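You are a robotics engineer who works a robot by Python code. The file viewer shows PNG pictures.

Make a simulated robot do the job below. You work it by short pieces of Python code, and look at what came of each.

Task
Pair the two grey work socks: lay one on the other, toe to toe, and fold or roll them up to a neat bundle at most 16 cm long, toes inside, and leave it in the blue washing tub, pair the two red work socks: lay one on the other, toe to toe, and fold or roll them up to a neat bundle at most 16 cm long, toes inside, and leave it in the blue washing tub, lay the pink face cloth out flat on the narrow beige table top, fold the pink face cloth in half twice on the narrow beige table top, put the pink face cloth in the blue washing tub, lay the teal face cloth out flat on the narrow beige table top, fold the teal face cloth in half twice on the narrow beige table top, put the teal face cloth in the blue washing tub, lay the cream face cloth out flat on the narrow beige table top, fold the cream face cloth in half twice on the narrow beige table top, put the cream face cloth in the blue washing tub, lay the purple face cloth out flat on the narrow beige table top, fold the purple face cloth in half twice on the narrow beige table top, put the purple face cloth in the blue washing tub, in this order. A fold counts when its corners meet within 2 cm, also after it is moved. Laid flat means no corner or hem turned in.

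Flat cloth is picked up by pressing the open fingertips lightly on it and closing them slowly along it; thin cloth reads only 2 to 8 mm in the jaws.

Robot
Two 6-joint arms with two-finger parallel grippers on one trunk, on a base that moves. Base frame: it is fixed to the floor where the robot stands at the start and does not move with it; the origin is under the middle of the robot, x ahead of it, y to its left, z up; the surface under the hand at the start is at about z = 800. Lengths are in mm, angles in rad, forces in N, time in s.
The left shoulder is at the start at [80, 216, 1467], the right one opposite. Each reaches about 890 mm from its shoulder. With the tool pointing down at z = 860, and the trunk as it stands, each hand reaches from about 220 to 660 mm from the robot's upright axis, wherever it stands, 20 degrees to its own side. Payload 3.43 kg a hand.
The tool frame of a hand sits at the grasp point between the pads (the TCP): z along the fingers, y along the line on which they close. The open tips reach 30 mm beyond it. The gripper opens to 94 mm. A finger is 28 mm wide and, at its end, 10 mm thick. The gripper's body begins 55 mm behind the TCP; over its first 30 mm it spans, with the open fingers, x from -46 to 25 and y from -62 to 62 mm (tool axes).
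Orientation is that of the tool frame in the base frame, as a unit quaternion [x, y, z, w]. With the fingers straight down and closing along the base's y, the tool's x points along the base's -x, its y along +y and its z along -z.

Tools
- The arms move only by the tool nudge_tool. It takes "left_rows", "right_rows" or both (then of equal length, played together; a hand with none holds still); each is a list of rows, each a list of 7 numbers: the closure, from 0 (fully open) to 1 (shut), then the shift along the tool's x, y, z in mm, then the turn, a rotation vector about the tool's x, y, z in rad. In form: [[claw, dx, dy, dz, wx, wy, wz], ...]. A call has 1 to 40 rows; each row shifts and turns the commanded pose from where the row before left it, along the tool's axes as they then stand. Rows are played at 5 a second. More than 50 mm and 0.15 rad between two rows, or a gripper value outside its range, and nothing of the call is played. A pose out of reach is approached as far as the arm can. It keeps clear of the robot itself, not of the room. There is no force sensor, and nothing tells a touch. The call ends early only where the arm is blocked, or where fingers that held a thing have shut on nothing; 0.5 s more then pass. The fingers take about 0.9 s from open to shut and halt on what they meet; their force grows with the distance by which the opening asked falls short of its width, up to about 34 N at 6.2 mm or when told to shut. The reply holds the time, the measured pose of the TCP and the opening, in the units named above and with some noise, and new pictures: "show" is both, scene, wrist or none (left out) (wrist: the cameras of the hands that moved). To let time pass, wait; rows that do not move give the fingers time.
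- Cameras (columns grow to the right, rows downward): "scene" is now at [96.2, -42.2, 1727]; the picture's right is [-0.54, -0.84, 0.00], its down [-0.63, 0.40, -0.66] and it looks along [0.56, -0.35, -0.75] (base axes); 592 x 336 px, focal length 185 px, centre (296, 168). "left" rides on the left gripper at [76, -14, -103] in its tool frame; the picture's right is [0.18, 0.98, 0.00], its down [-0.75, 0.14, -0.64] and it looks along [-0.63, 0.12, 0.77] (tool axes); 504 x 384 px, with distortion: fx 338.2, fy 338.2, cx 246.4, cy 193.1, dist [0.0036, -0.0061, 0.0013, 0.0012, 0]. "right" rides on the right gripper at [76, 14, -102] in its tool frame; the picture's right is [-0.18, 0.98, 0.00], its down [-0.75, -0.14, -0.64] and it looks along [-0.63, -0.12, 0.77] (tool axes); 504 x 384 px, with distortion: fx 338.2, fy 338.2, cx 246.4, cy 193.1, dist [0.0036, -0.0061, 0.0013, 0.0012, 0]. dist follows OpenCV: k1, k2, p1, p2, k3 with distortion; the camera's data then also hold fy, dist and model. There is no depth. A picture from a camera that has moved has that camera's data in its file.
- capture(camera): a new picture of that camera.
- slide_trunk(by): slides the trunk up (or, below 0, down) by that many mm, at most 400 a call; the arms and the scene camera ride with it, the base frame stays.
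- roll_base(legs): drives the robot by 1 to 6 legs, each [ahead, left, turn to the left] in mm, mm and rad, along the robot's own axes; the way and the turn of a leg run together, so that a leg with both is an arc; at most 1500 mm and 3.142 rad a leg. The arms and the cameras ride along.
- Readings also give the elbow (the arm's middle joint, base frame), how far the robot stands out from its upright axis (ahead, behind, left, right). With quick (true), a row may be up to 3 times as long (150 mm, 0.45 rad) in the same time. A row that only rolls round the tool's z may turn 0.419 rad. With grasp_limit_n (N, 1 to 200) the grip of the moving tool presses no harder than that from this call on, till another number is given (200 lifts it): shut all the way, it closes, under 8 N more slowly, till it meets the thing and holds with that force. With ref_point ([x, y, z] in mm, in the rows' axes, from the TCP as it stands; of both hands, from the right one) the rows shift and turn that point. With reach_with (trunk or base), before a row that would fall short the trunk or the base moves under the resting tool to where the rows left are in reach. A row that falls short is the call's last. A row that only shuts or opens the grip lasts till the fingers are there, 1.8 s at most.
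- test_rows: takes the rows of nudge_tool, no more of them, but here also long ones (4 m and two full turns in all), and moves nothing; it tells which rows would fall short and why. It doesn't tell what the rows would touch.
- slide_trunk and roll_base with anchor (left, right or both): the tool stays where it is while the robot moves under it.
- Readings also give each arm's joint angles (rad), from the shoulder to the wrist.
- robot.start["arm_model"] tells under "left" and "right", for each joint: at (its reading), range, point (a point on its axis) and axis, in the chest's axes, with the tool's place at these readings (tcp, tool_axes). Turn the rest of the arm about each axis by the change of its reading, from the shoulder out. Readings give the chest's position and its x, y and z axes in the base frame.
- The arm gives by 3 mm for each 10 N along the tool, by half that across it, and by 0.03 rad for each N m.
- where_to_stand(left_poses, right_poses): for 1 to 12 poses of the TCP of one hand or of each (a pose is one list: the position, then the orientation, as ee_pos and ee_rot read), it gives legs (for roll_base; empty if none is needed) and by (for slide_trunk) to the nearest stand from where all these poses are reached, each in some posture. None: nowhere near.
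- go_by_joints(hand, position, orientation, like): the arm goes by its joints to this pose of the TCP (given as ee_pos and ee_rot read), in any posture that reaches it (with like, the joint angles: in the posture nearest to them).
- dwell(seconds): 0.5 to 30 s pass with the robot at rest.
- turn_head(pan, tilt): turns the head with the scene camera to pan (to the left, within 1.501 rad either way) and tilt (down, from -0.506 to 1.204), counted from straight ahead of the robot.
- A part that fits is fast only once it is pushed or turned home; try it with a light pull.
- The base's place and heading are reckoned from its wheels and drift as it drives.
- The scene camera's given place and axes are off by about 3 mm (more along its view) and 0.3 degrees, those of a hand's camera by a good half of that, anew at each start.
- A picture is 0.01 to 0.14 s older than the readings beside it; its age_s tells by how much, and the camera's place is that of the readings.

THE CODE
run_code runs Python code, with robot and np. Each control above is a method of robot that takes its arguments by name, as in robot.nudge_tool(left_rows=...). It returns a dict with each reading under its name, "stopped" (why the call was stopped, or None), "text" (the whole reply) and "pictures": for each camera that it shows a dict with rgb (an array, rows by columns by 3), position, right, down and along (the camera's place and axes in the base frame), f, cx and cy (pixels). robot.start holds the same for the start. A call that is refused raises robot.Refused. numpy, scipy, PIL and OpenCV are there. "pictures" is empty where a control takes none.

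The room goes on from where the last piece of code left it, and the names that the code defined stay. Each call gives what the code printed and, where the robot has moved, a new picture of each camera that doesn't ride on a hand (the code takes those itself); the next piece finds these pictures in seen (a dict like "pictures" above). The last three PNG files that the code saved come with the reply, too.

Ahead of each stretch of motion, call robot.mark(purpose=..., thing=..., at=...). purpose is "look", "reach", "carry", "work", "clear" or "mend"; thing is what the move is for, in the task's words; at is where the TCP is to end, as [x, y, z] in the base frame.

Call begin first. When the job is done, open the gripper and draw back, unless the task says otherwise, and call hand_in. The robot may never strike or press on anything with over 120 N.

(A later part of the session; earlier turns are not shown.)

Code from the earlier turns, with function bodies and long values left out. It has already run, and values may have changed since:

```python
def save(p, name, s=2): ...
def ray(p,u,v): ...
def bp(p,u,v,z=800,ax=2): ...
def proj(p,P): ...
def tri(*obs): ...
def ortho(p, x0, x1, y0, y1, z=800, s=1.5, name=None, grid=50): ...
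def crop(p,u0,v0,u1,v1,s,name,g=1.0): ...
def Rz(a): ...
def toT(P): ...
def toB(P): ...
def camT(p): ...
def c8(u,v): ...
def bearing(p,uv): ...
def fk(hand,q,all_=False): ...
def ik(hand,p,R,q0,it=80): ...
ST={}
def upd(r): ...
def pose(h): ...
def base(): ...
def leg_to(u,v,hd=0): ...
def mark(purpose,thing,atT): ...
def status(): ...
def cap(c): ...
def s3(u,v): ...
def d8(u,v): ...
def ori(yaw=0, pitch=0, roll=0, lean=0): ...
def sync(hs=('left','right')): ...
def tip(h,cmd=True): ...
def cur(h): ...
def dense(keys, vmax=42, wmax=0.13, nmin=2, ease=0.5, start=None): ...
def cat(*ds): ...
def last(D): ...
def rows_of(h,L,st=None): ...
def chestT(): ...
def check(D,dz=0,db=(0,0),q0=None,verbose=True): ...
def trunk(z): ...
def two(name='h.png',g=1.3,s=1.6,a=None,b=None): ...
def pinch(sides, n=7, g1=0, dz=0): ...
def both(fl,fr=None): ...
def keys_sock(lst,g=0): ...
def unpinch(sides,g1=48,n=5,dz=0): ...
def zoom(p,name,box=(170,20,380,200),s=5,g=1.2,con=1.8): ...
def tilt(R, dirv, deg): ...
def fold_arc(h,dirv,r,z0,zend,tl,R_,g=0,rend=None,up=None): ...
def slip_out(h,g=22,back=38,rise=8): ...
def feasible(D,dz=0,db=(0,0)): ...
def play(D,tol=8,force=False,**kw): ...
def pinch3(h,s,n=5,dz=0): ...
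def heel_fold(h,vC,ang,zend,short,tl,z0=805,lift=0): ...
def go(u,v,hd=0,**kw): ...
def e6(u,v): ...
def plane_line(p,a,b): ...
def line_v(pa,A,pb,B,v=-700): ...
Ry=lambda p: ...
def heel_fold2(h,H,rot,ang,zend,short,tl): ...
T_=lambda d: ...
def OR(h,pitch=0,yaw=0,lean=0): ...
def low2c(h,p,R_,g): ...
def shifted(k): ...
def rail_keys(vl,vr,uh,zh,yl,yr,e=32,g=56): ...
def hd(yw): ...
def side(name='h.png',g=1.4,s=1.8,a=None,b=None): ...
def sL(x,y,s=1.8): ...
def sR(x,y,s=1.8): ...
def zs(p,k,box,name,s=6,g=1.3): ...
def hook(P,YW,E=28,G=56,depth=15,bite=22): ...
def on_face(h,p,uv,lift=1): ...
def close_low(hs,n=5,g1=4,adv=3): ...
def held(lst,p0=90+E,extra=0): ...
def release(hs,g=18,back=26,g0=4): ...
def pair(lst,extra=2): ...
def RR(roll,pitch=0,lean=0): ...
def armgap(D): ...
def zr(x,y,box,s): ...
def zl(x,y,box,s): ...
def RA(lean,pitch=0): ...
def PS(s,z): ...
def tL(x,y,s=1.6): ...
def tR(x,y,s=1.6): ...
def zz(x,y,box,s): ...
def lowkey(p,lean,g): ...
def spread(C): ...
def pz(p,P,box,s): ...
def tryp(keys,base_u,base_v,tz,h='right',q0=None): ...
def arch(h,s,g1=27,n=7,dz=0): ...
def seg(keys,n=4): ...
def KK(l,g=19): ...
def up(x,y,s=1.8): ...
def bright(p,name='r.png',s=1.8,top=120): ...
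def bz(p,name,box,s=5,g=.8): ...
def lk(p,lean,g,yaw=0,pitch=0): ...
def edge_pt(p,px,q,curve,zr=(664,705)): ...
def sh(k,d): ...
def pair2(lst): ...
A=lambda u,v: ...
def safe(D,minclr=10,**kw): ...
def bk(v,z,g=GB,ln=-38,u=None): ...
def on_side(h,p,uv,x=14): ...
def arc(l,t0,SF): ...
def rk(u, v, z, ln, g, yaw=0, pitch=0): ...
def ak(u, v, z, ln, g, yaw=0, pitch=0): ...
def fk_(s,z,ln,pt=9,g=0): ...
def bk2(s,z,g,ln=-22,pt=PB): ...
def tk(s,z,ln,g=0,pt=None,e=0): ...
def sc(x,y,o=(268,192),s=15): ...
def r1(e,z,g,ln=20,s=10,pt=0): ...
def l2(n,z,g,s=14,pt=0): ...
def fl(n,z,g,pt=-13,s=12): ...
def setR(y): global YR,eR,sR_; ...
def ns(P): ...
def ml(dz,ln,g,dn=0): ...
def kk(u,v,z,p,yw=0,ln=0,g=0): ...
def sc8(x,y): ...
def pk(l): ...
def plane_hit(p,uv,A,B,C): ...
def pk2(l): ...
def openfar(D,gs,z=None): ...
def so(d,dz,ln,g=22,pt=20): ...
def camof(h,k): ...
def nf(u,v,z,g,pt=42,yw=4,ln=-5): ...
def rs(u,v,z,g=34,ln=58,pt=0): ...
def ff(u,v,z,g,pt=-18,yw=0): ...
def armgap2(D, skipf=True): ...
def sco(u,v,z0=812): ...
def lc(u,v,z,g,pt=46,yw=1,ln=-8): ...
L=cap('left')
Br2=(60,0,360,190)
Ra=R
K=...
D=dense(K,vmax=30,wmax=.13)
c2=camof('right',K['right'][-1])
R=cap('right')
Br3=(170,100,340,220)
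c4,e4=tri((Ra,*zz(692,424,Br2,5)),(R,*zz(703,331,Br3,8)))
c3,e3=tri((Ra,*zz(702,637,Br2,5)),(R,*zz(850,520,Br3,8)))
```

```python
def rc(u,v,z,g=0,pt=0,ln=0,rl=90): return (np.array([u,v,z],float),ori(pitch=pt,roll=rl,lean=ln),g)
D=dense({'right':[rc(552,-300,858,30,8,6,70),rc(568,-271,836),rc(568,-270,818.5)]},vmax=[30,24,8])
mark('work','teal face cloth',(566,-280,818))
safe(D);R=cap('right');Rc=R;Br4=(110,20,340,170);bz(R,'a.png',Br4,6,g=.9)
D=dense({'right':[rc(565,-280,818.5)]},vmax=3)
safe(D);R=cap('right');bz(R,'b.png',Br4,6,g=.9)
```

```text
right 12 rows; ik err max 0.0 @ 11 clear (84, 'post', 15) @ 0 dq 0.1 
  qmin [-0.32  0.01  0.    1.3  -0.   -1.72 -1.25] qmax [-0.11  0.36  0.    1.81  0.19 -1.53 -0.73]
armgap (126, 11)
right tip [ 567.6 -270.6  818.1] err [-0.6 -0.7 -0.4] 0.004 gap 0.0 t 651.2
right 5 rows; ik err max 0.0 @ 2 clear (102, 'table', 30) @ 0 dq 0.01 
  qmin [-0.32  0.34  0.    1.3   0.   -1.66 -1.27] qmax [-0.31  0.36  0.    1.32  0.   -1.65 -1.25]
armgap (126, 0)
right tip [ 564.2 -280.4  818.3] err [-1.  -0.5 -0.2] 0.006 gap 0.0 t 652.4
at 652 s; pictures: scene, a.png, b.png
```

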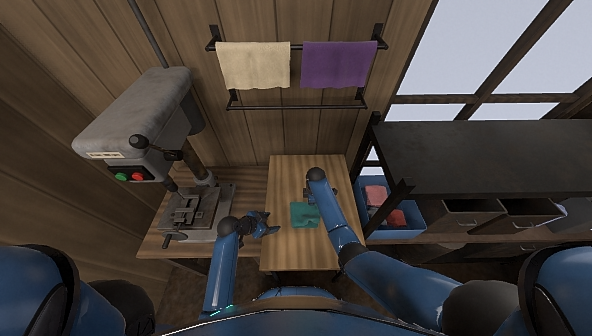

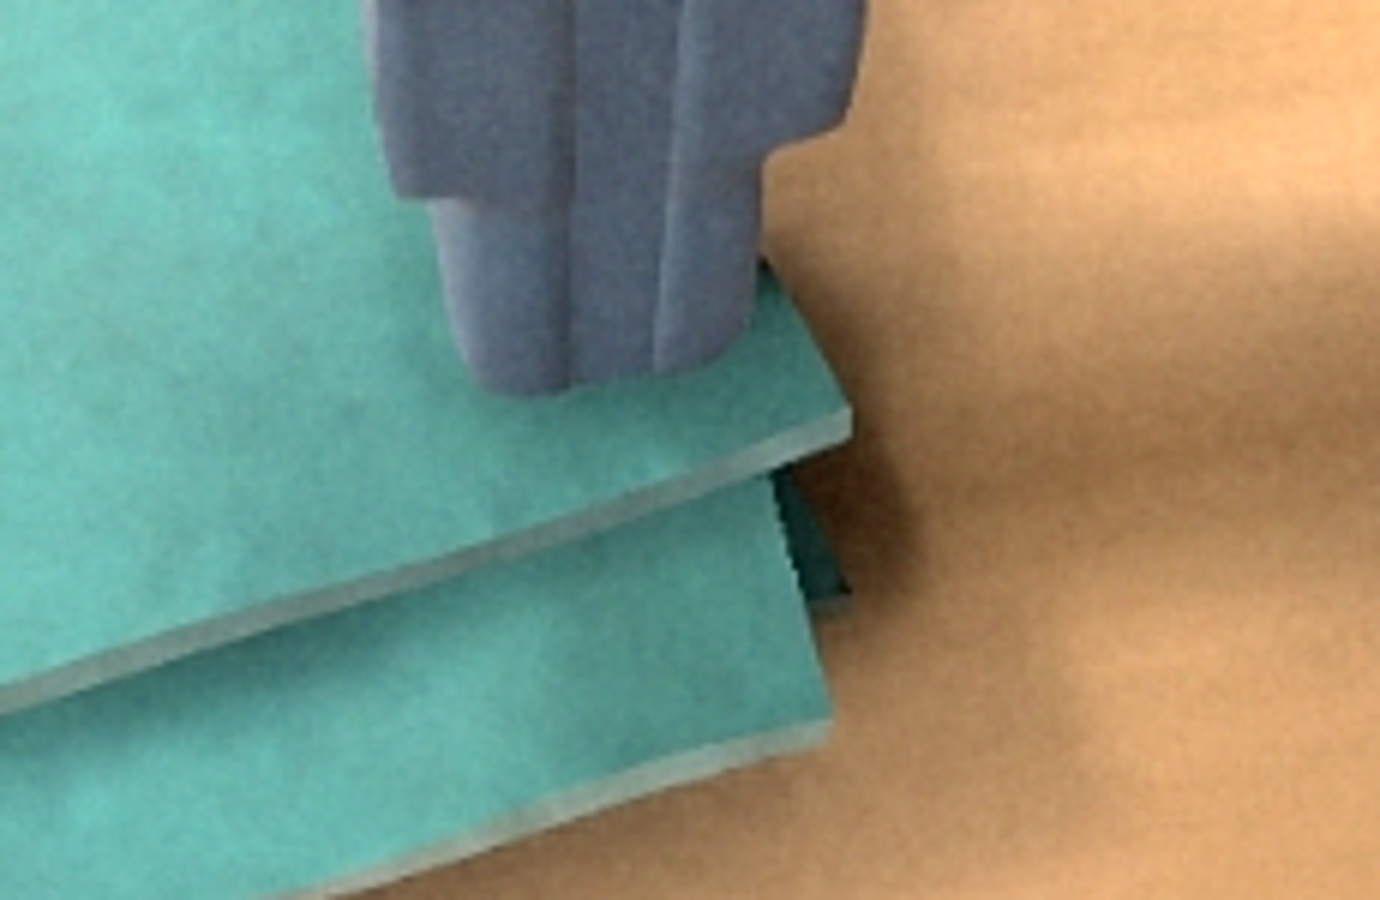

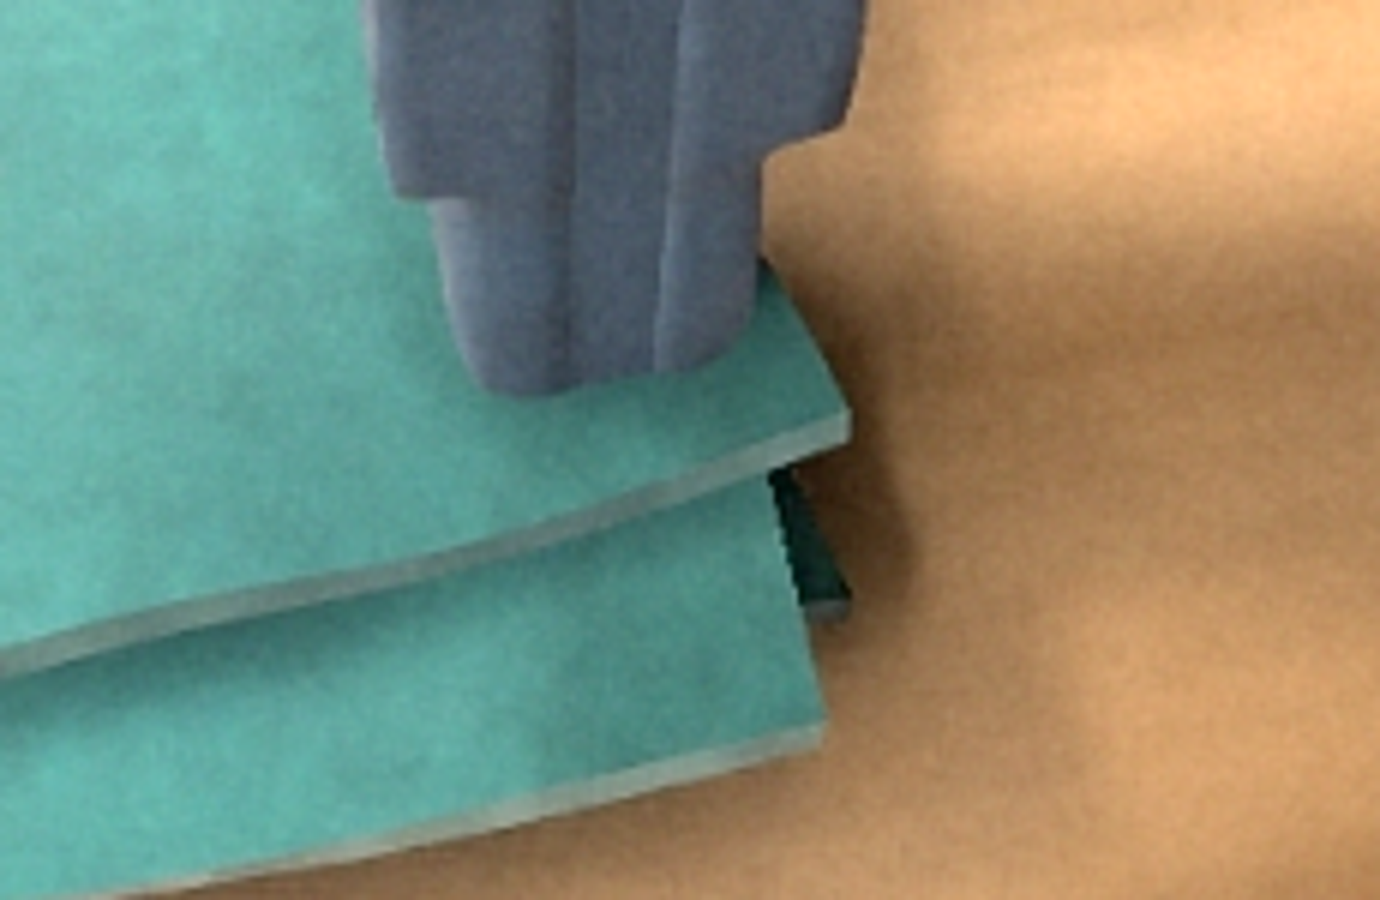

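```python
K={'right':[rc(564,-280,838),rc(548,-255,862,55,0,3,45),(np.array([528,-222,850.]),ori(yaw=4,lean=6.5),92)]}
D=dense(K,vmax=[16,30,30],wmax=.14);mark('reach','teal face cloth',(528,-222,805))
safe(D);S=cap('scene');R=cap('right');L=cap('left');two();ortho(S,400,620,-340,20,z=812,s=3,name='o.png')
```

```text
right 17 rows; ik err max 0.0 @ 16 clear (109, 'table', 30) @ 0 dq 0.15 
  qmin [-0.4   0.28  0.    1.35  0.   -1.79 -1.27] qmax [-0.31  0.34  0.    1.51  0.11 -1.68  0.34]
armgap (80, 16)
right tip [ 527.7 -222.4  849.6] err [-0.3 -0.5 -0.4] 0.005 gap 92.2 t 656.3
at 656 s; pictures: scene, h.png, o.png
```

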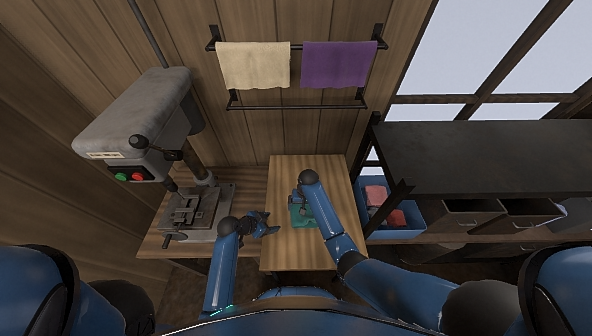

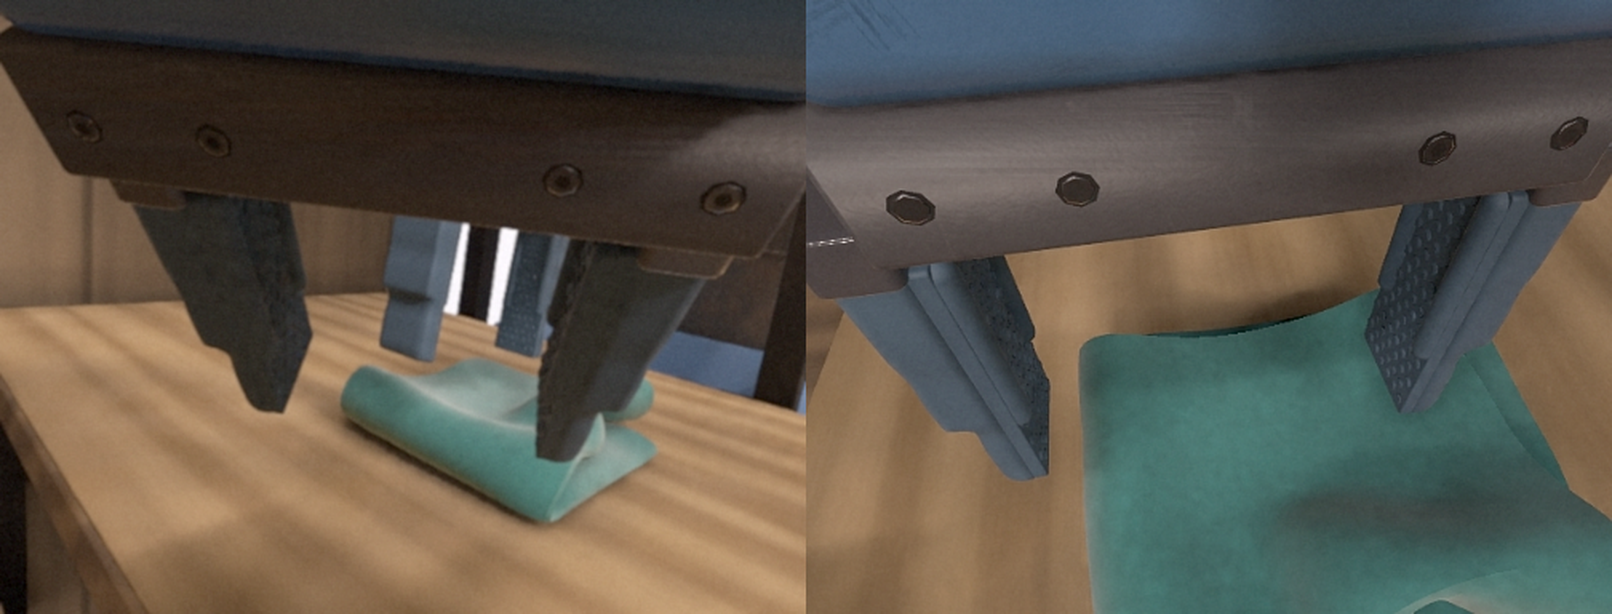

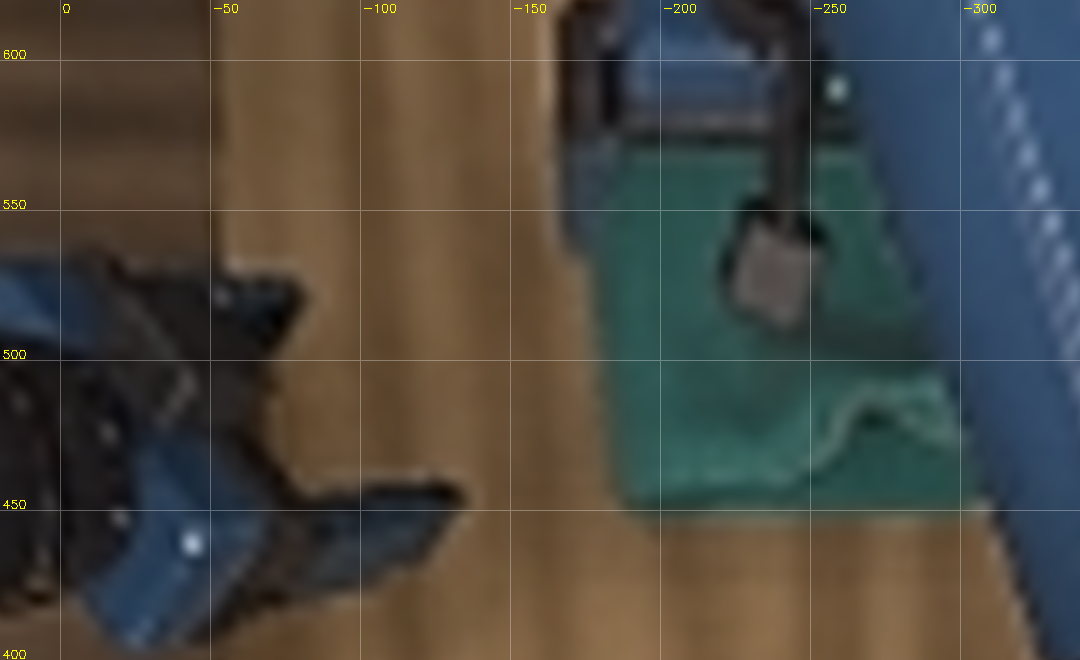

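```python
print([bp(R,*tR(*q),812).round(1) for q in((1080,360),(1085,480),(1094,610))],[bp(R,*tR(*q),820).round(1) for q in((1465,350),(1540,470))])
Rg=ori(yaw=4,lean=-6.5);cg=np.array([529,-217,0.])
D=dense({'right':[(cg+[0,0,832],Rg,92),(cg+[0,0,818],Rg,92),(cg+[0,0,804.5],Rg,92)]},vmax=[16,12,7])
safe(D);L=cap('left');R=cap('right');two()
```

```text
[array([ 575.1, -170.3,  812. ]), array([ 526.3, -173.9,  812. ]), array([ 487.2, -177.8,  812. ])] [array([ 546.8, -308.2,  820. ]), array([ 503.1, -312.3,  820. ])]
right 6 rows; ik err max 0.0 @ 1 clear (80, 'table', 30) @ 5 dq 0.11 
  qmin [-0.51  0.3   0.    1.27 -0.1  -1.76  0.38] qmax [-0.45  0.34  0.    1.46  0.02 -1.66  0.43]
armgap (59, 5)
right tip [ 529.1 -217.6  807.3] err [ 0.1 -0.6  2.8] 0.003 gap 92.5 t 657.7
at 658 s; pictures: scene, h.png
```

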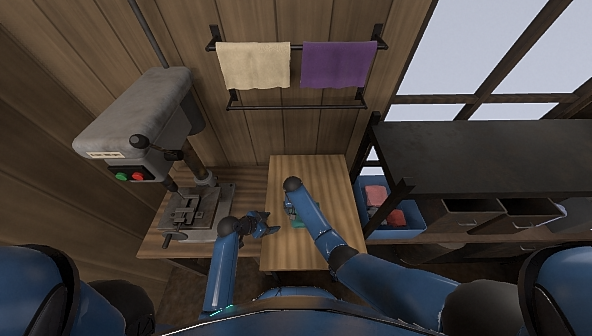

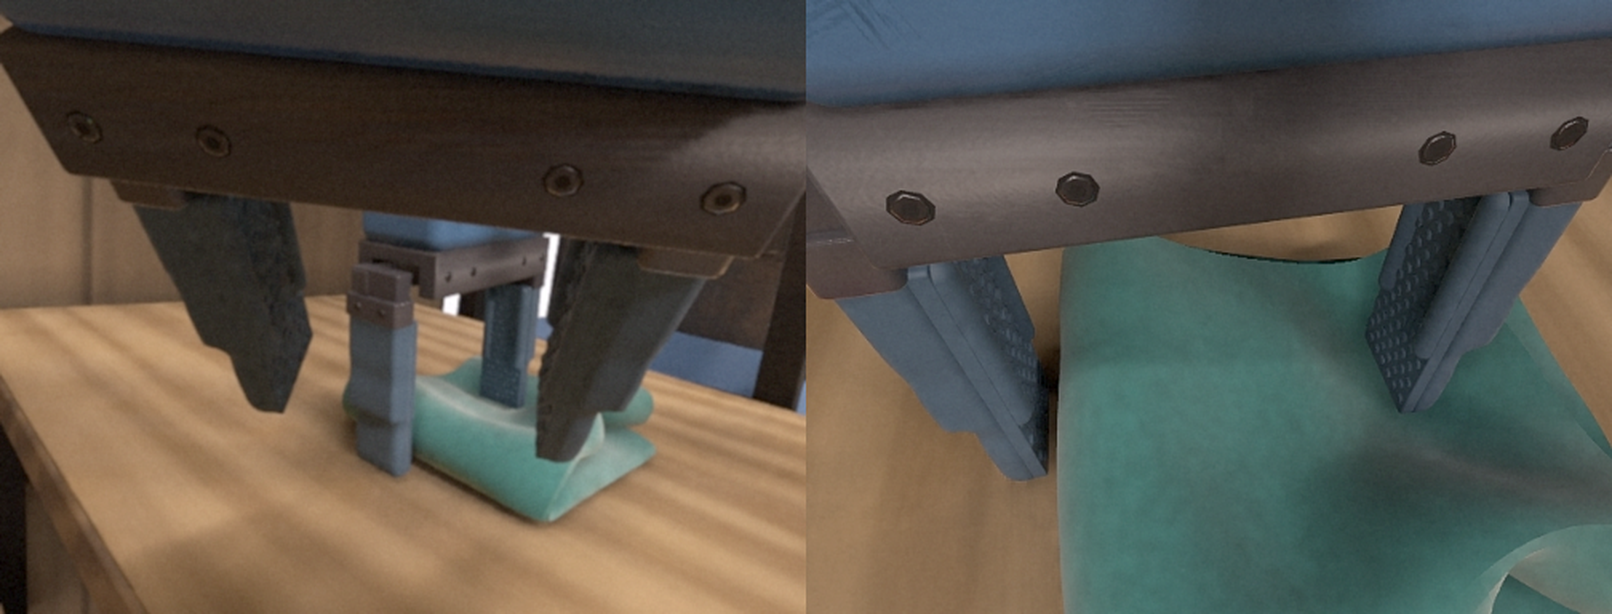

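```python
play(arch('right',-1))
L=cap('left');R=cap('right');two()
```

```text
right tip [ 531.5 -247.4  812.6] err [0.1 1.7 4.4] 0.007 gap 17.3 t 659.8
at 660 s; pictures: scene, h.png
```

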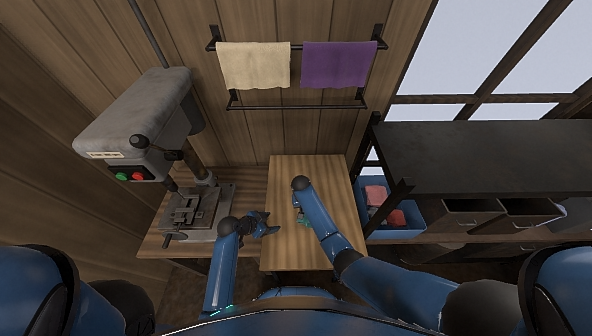

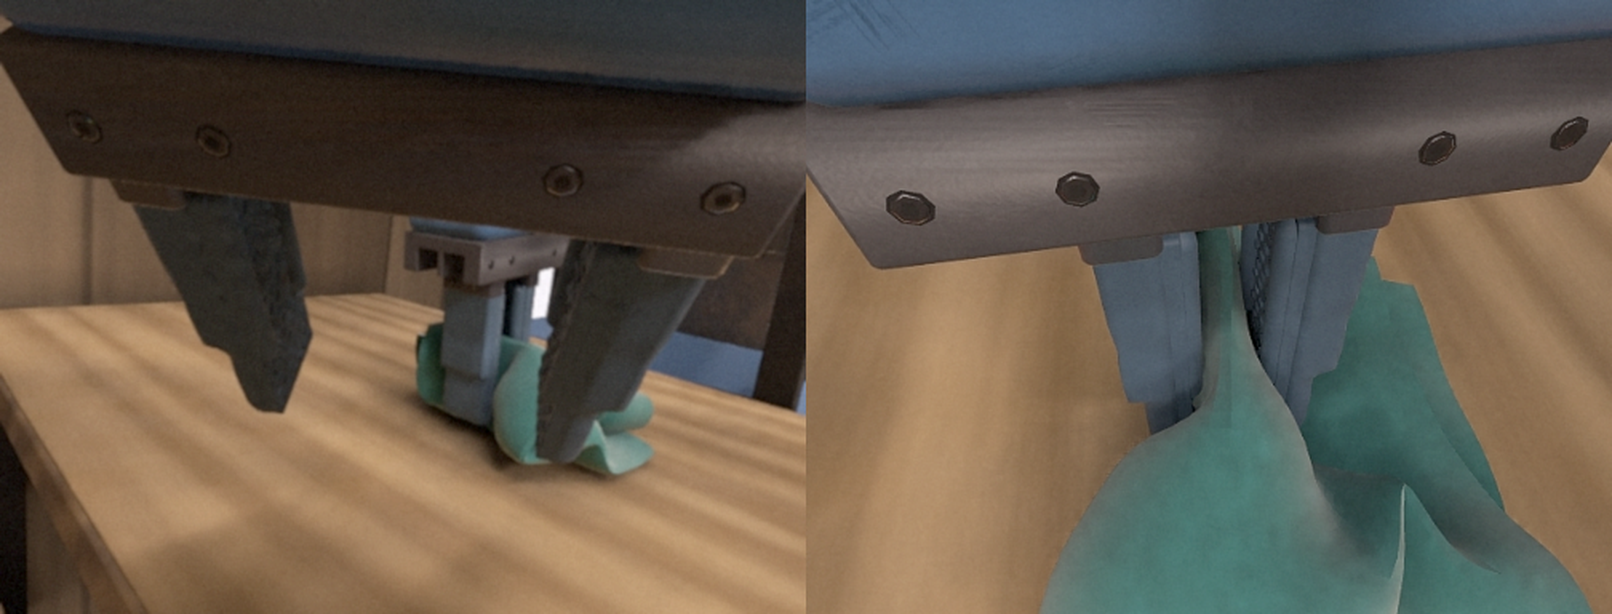

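```python
t,Rg,_=cur('right')
mark('carry','teal face cloth',(695,-680,700))
safe(dense({'right':[(t+[0,0,18],Rg,0),(t+[-2,3,46],ori(yaw=3,lean=-4),0),(t+[-12,4,66],ori(yaw=2,lean=-4,pitch=2),0)]},vmax=[11,14,16]))
L=cap('left');R=cap('right');two();bz(L,'z.png',(110,100,300,240),7,g=.8)
```

```text
right 7 rows; ik err max 0.0 @ 0 clear (88, 'table', 30) @ 0 dq 0.07 
  qmin [-0.45  0.26  0.    1.35 -0.11 -1.86  0.36] qmax [-0.43  0.31  0.    1.61 -0.07 -1.69  0.39]
armgap (89, 0)
right tip [ 518.8 -245.   874. ] err [-0.3  0.  -0.2] 0.006 gap 16.6 t 661.7
at 662 s; pictures: scene, h.png, z.png
```

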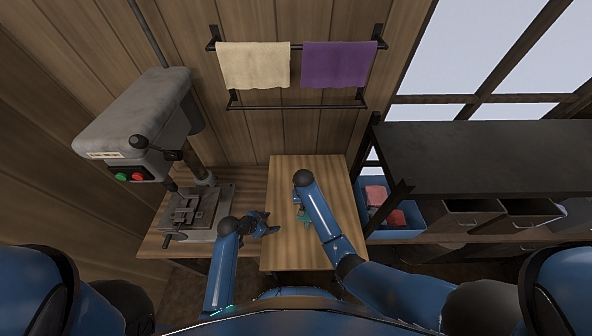

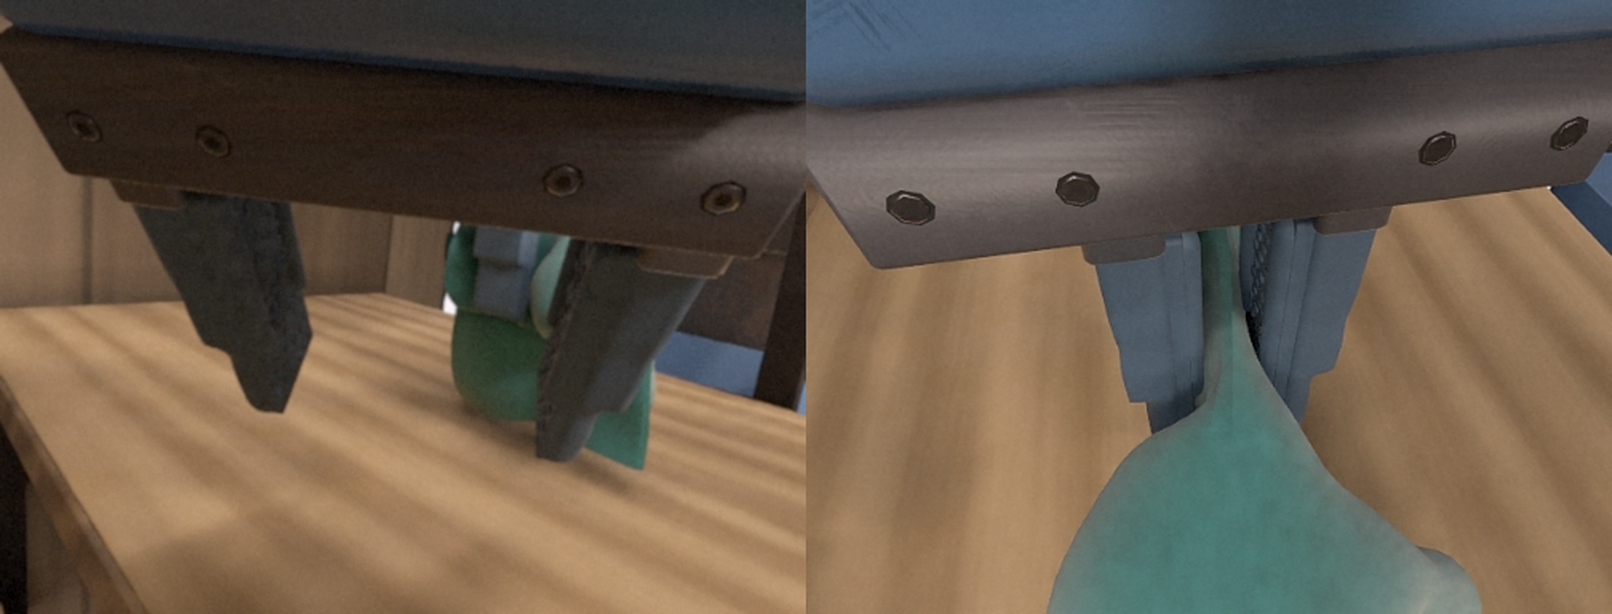

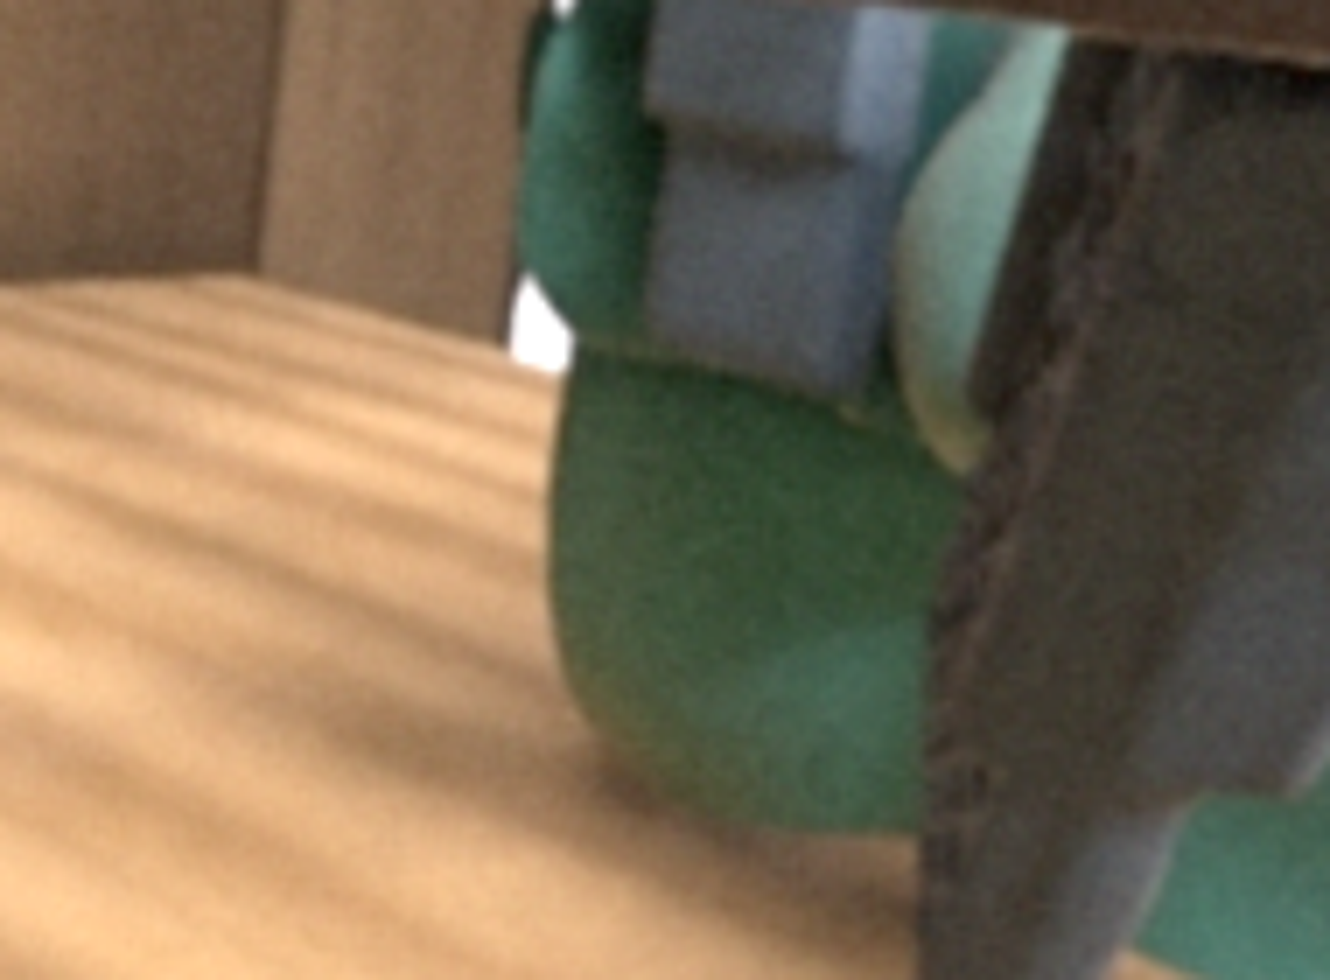

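```python
def tryp(keys,bu,bv,tz,h='right',q0=None):
    b=base()[0];return check({h:keys},dz=tz-ST['chest position'][2],db=(bu-b[0],bv-b[1]),q0=q0)
Kc={'right':[(np.array([480,-262,898.]),ori(pitch=9,lean=-4),0),(np.array([430,-305,905.]),ori(pitch=18,lean=-4),0)],
    'left':[(np.array([445,-70,900.]),ori(yaw=-55,pitch=46),75),(np.array([440,-40,925.]),ori(yaw=-62,pitch=50),80)]}
D=dense(Kc,vmax=30);safe(D);L=cap('left');R=cap('right');S=cap('scene');two();bz(L,'z.png',(110,80,340,240),6,g=.8);crop(S,270,190,370,270,12,'s.png',1.3)
```

```text
right 6 rows; ik err max 0.0 @ 4 clear (157, 'post', 20) @ 5 dq 0.14 
  qmin [-0.5  -0.17  0.    1.69 -0.21 -1.89  0.4 ] qmax [-0.46  0.22  0.    2.18 -0.09 -1.76  0.43]
left 6 rows; ik err max 0.0 @ 1 clear (66, 'drillhead', 17) @ 5 dq 0.11 
  qmin [ 0.08 -0.32  0.    2.06  0.61 -1.69 -1.33] qmax [ 0.43 -0.24  0.    2.09  0.88 -1.35 -1.01]
armgap (104, 0)
right tip [ 429.6 -305.6  904. ] err [-0.3 -0.6 -1. ] 0.005 gap 16.6 t 663.7
left tip [440.5 -40.1 925.2] err [ 0.4 -0.1  0.1] 0.005 gap 79.9 t 663.7
at 664 s; pictures: scene, h.png, z.png, s.png
```

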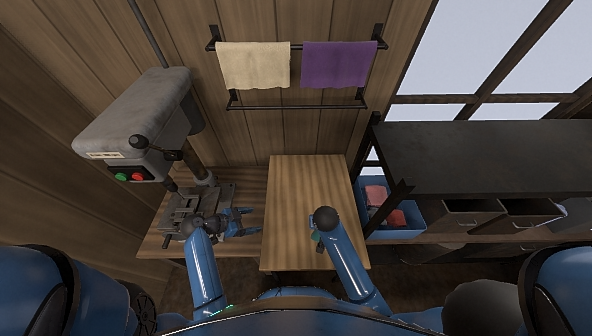

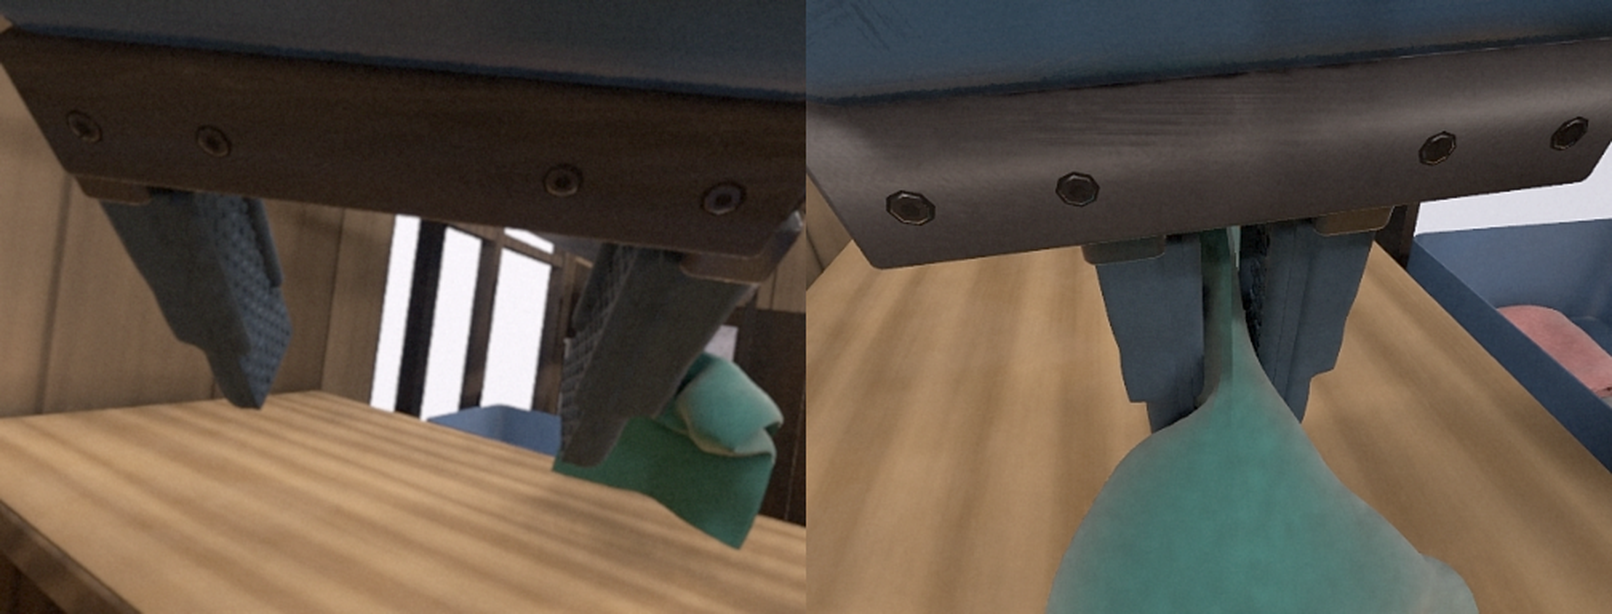

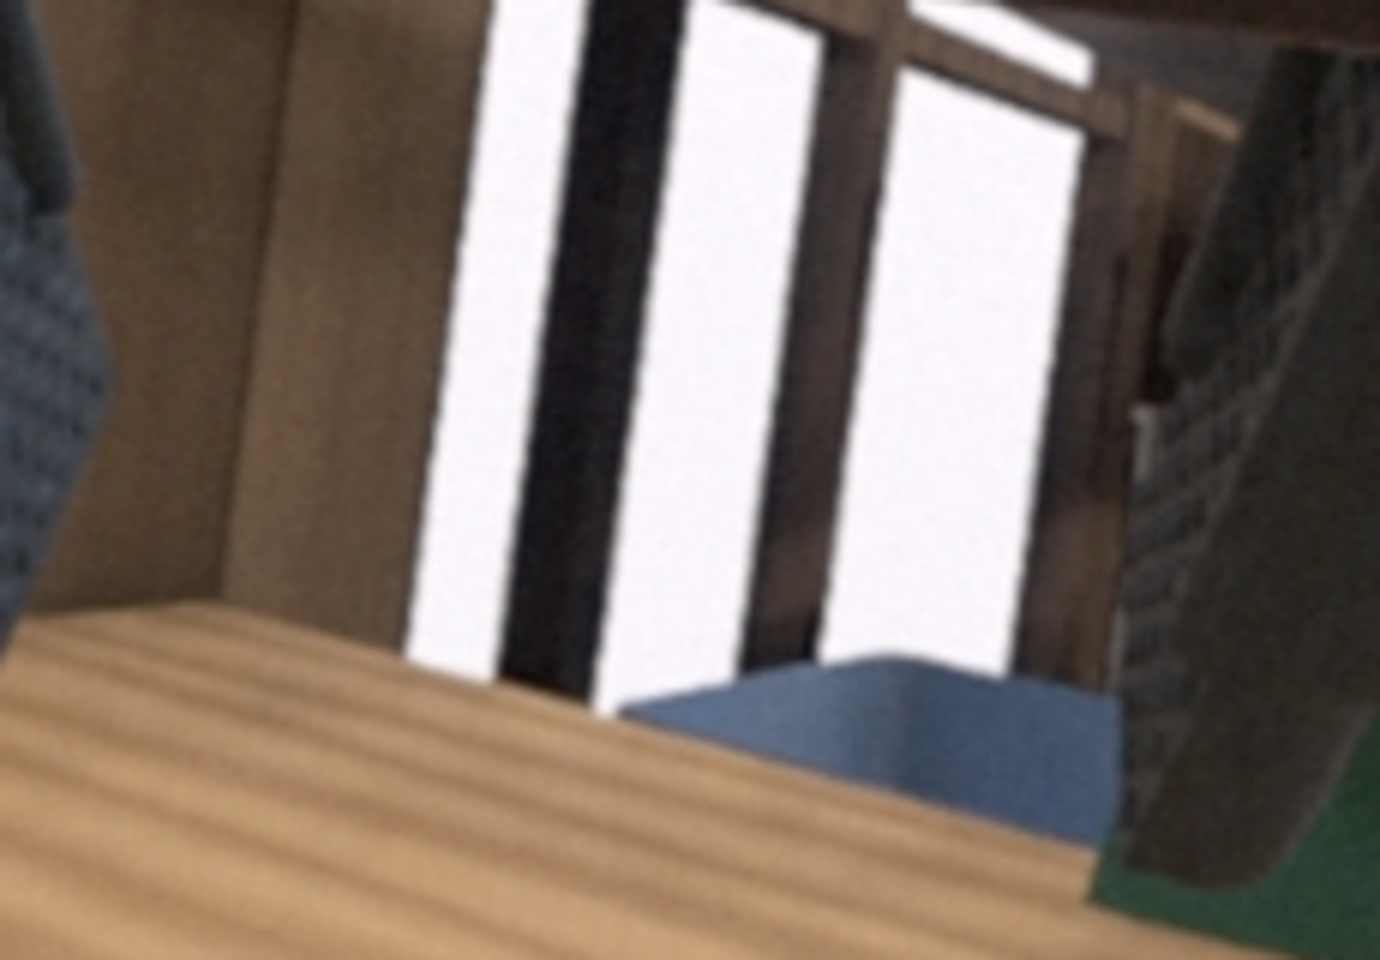

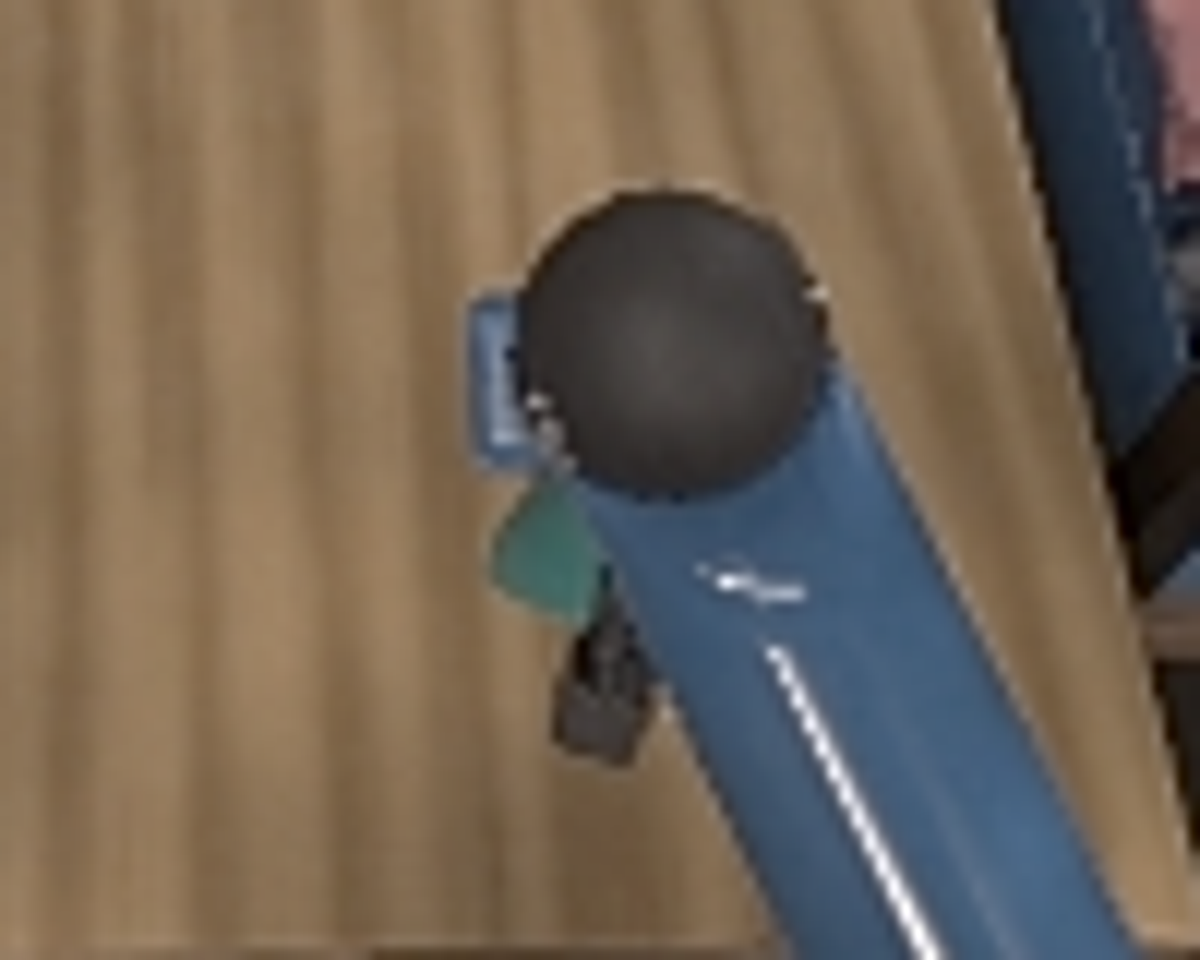

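```python
t,R_=pose('right');tp=t+30*R_[:,2]
for nm,q in(('near low',(738,548)),('far low',(553,468)),('near up',(780,415))):
    for v in(-300,-320):
        X=bp(L,*tL(*q),v,1);print(nm,X.round(),(R_.T@(X-tp)).round())
crop({'rgb':L['rgb'][::-1,::-1]},320,190,504,360,6,'z.png',1.3)
Kc={'right':[(np.array([385,-360,905.]),ori(pitch=24,lean=-4),0),(np.array([352,-415,900.]),ori(pitch=27,lean=-4),0)],'left':[(np.array([455,-5,970.]),ori(yaw=-30,pitch=42),70),(np.array([485,25,1025.]),ori(pitch=38),56)]}
D=dense(Kc,vmax=30);q=check(D);print(robot.test_rows(**{h+'_rows':rows_of(h,D[h])[0] for h in D})['text'][:150])
ent=KK([(321,-680,900,27,-4),(400,-686,900,36,-4),(500,-690,900,38,-4),(600,-695,880,30,-4),(640,-698,850,22,-4)])
tryp(seg(ent),0,-470,1390,q0=q)
for tz in(1260,1230,1212):
    tryp(seg(KK([(640,-698,850,22,-4),(680,-700,800,10,-5),(695,-715,770,3,-6),(695,-700,730,0,-6.5),(695,-680,700,0,-6.5)]))+KK([(695,-645,700,0,-6.5)],88),0,-470,tz,q0=q)
```

```text
near low [ 365. -300.  833.] [83. 10. 47.]
near low [ 365. -320.  827.] [85. -9. 55.]
far low [ 482. -300.  848.] [-33.   9.  69.]
far low [ 489. -320.  842.] [-37. -10.  78.]
near up [ 354. -300.  916.] [ 68.   5. -35.]
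near up [ 354. -320.  914.] [ 69. -15. -32.]
right 10 rows; ik err max 0.0 @ 8 clear (85, 'post', 20) @ 9 dq 0.07 
  qmin [-0.49 -0.63  0.    2.2  -0.23 -1.74  0.14] qmax [-0.16 -0.2   0.    2.42 -0.14 -1.34  0.41]
left 10 rows; ik err max 0.0 @ 7 clear (58, 'lever', 25) @ 9 dq 0.16 
  qmin [ 0.07 -0.34  0.    2.11  0.04 -1.66 -1.27] qmax [ 0.42 -0.2   0.    2.49  0.85 -1.49 -0.05]
every row is in reach
right 17 rows; ik err max 0.0 @ 9 clear (-11, 'topshelf', 17) @ 11 dq 0.11 
  qmin [-0.16 -0.63  0.    1.38 -0.14 -1.34 -0.01] qmax [-0.01  0.33  0.    2.42 -0.07 -1.18  0.14]
right 18 rows; ik err max 25.8 @ 14 clear (-11, 'topshelf', 7) @ 14 dq 0.19 
  qmin [-0.11  0.41  0.    0.28 -0.12 -1.7  -0.03] qmax [ 0.    0.97  0.    1.68 -0.07 -1.26  0.14]
right 18 rows; ik err max 2.3 @ 17 clear (4, 'tubL', 30) @ 17 dq 0.14 
  qmin [-0.11  0.44  0.    0.27 -0.12 -1.79 -0.03] qmax [ 0.    1.    0.    1.73 -0.07 -1.28  0.14]
right 18 rows; ik err max 0.0 @ 16 clear (4, 'tubL', 30) @ 17 dq 0.13 
  qmin [-0.11  0.47  0.    0.47 -0.11 -1.83 -0.04] qmax [ 0.    0.93  0.    1.75 -0.07 -1.41  0.13]
at 664 s; pictures: scene, z.png
```

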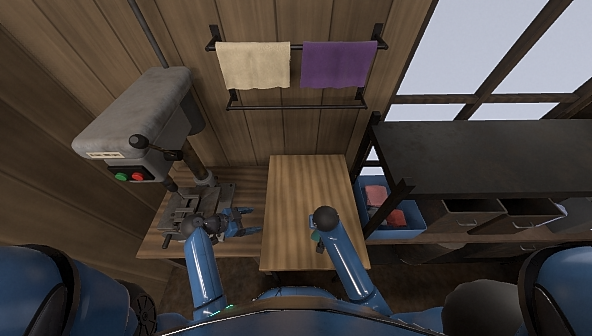

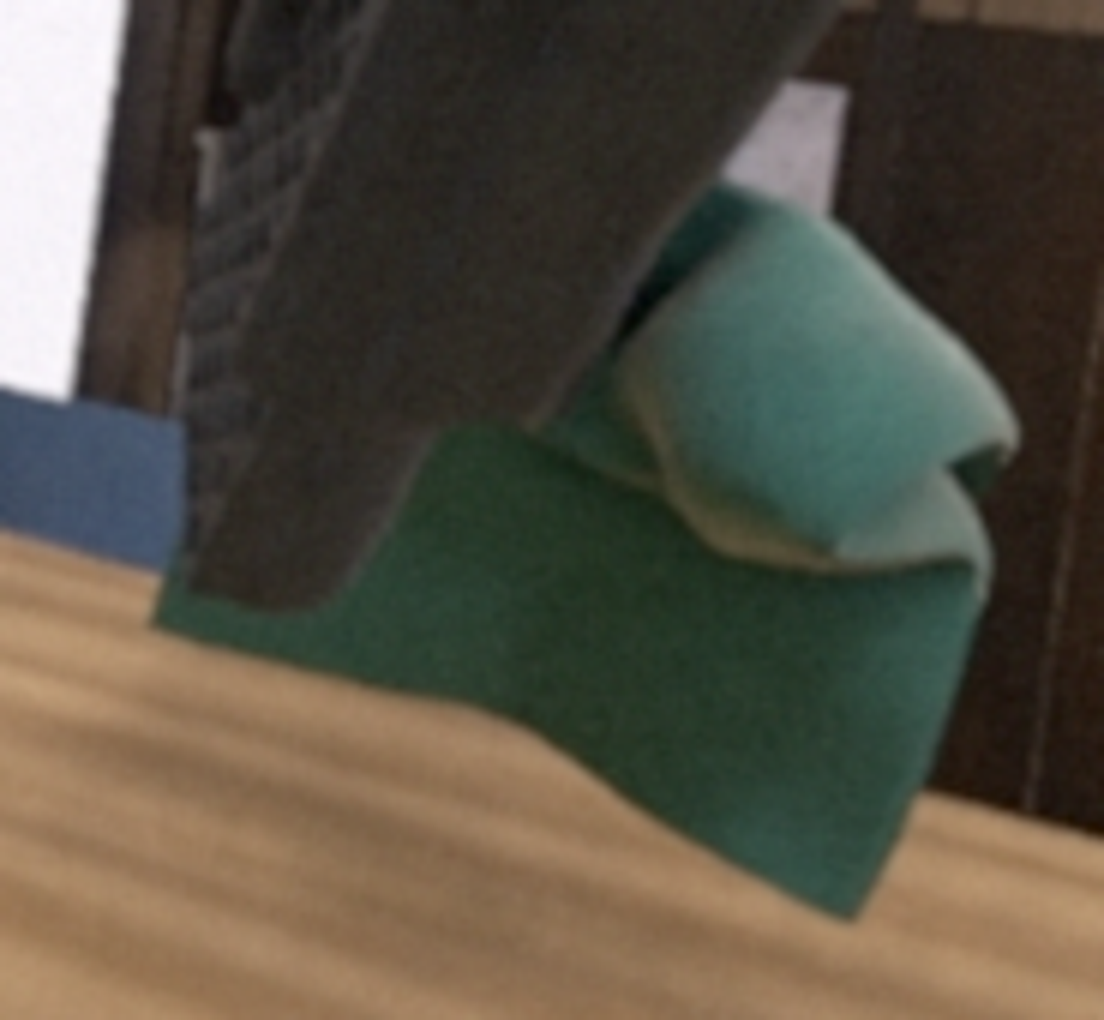

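```python
ent=KK([(321,-680,900,27,-4),(400,-686,890,34,-4),(505,-690,886,38,-4),(550,-694,860,33,-4),(595,-700,834,27,-4)])
tryp(seg(ent),0,-470,1390,q0=q)
tryp(seg(KK([(595,-700,834,27,-4),(655,-725,812,13,-5),(692,-745,775,3,-6),(694,-735,745,0,-6.5),(694,-712,715,0,-6.5),(694,-695,696,0,-6.5)]))+KK([(694,-660,696,0,-6.5)],88),0,-470,1212,q0=q)
mark('carry','teal face cloth',(694,-695,700))
safe(D)
r=go(0,-470);print(r['stopped']);status();S=cap('scene');save(S,'s.png',2.2)
```

```text
right 17 rows; ik err max 0.0 @ 5 clear (16, 'topshelf', 17) @ 11 dq 0.07 
  qmin [-0.16 -0.63  0.    1.56 -0.14 -1.34 -0.01] qmax [-0.01  0.14  0.    2.42 -0.07 -1.16  0.14]
right 22 rows; ik err max 0.0 @ 21 clear (19, 'tubL', 30) @ 21 dq 0.15 
  qmin [-0.09  0.28  0.    0.49 -0.11 -1.82 -0.08] qmax [ 0.05  0.91  0.    1.96 -0.06 -1.41  0.1 ]
right 10 rows; ik err max 0.0 @ 8 clear (85, 'post', 20) @ 9 dq 0.07 
  qmin [-0.49 -0.63  0.    2.2  -0.23 -1.74  0.14] qmax [-0.16 -0.2   0.    2.42 -0.14 -1.34  0.41]
left 10 rows; ik err max 0.0 @ 7 clear (58, 'lever', 25) @ 9 dq 0.16 
  qmin [ 0.07 -0.34  0.    2.11  0.04 -1.66 -1.27] qmax [ 0.42 -0.2   0.    2.49  0.85 -1.49 -0.05]
armgap (181, 0)
right tip [ 351.5 -414.8  898.7] err [-0.5  0.1 -1.3] 0.005 gap 16.6 t 666.5
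left tip [ 485.2   25.2 1025.6] err [0.1 0.2 0.5] 0.005 gap 58.0 t 666.5
base (array([  -1.81336078, -469.10677007]), 0.0040000000000000036) t 669.2
None
t 669.2 base [  -2. -469.] 0.004 chest z 1390.4
left [ 434.1 -235.6 1049.4] z [ 0.62  0.   -0.78] y [-0.  1.  0.] gap 58.0 q [0.072, -0.201, 0.0, 2.494, 0.044, -1.627, -0.052] elb [  45. -253. 1028.]
right [ 307.1 -673.5  925.3] z [ 0.45 -0.05 -0.89] y [-0.    1.   -0.06] gap 16.6 q [-0.157, -0.63, 0.0, 2.416, -0.131, -1.328, 0.14] elb [-101. -711. 1076.]
at 669 s; pictures: scene, s.png
```

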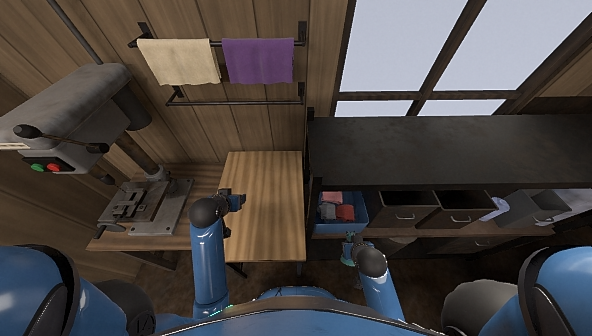

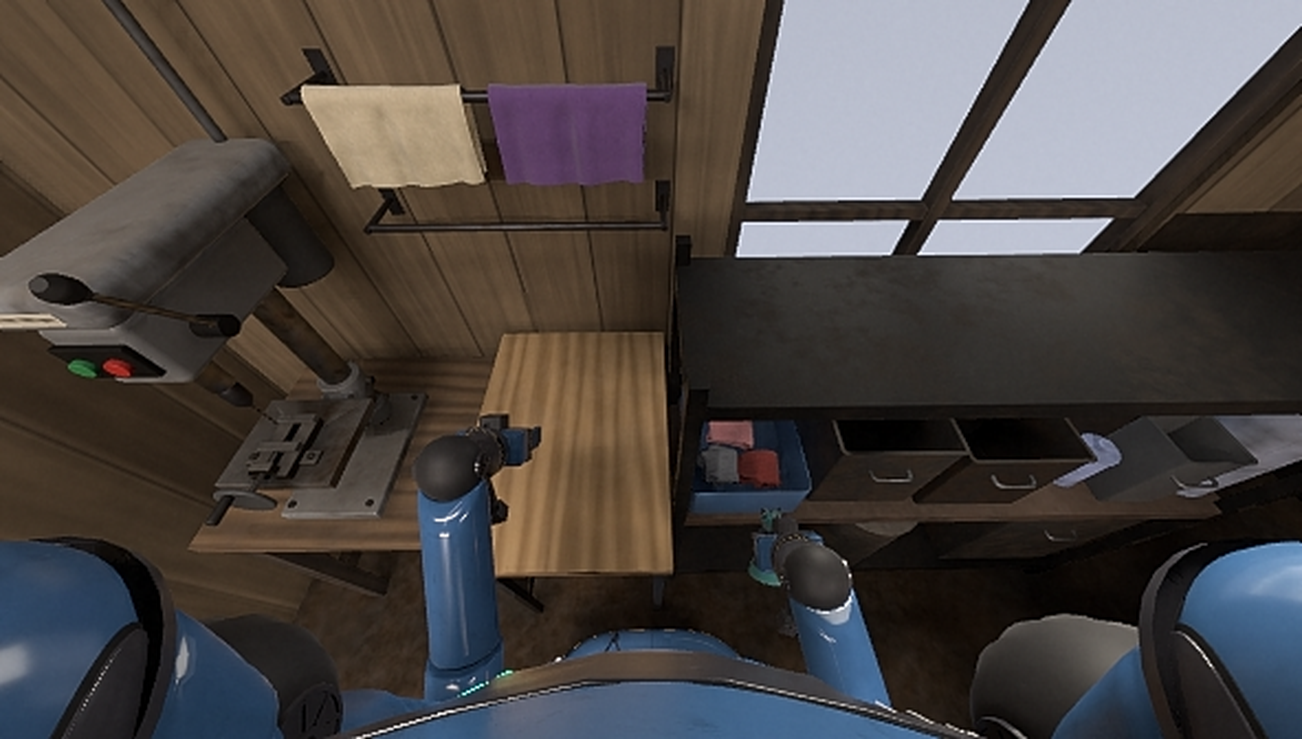

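```python
ortho(S,400,800,-860,-480,z=783,s=2.2,name='o.png');R=cap('right');ortho(R,400,800,-860,-480,z=783,s=2.2,name='o2.png');bright(R)
```

```text
at 669 s; pictures: o.png, o2.png, r.png
```

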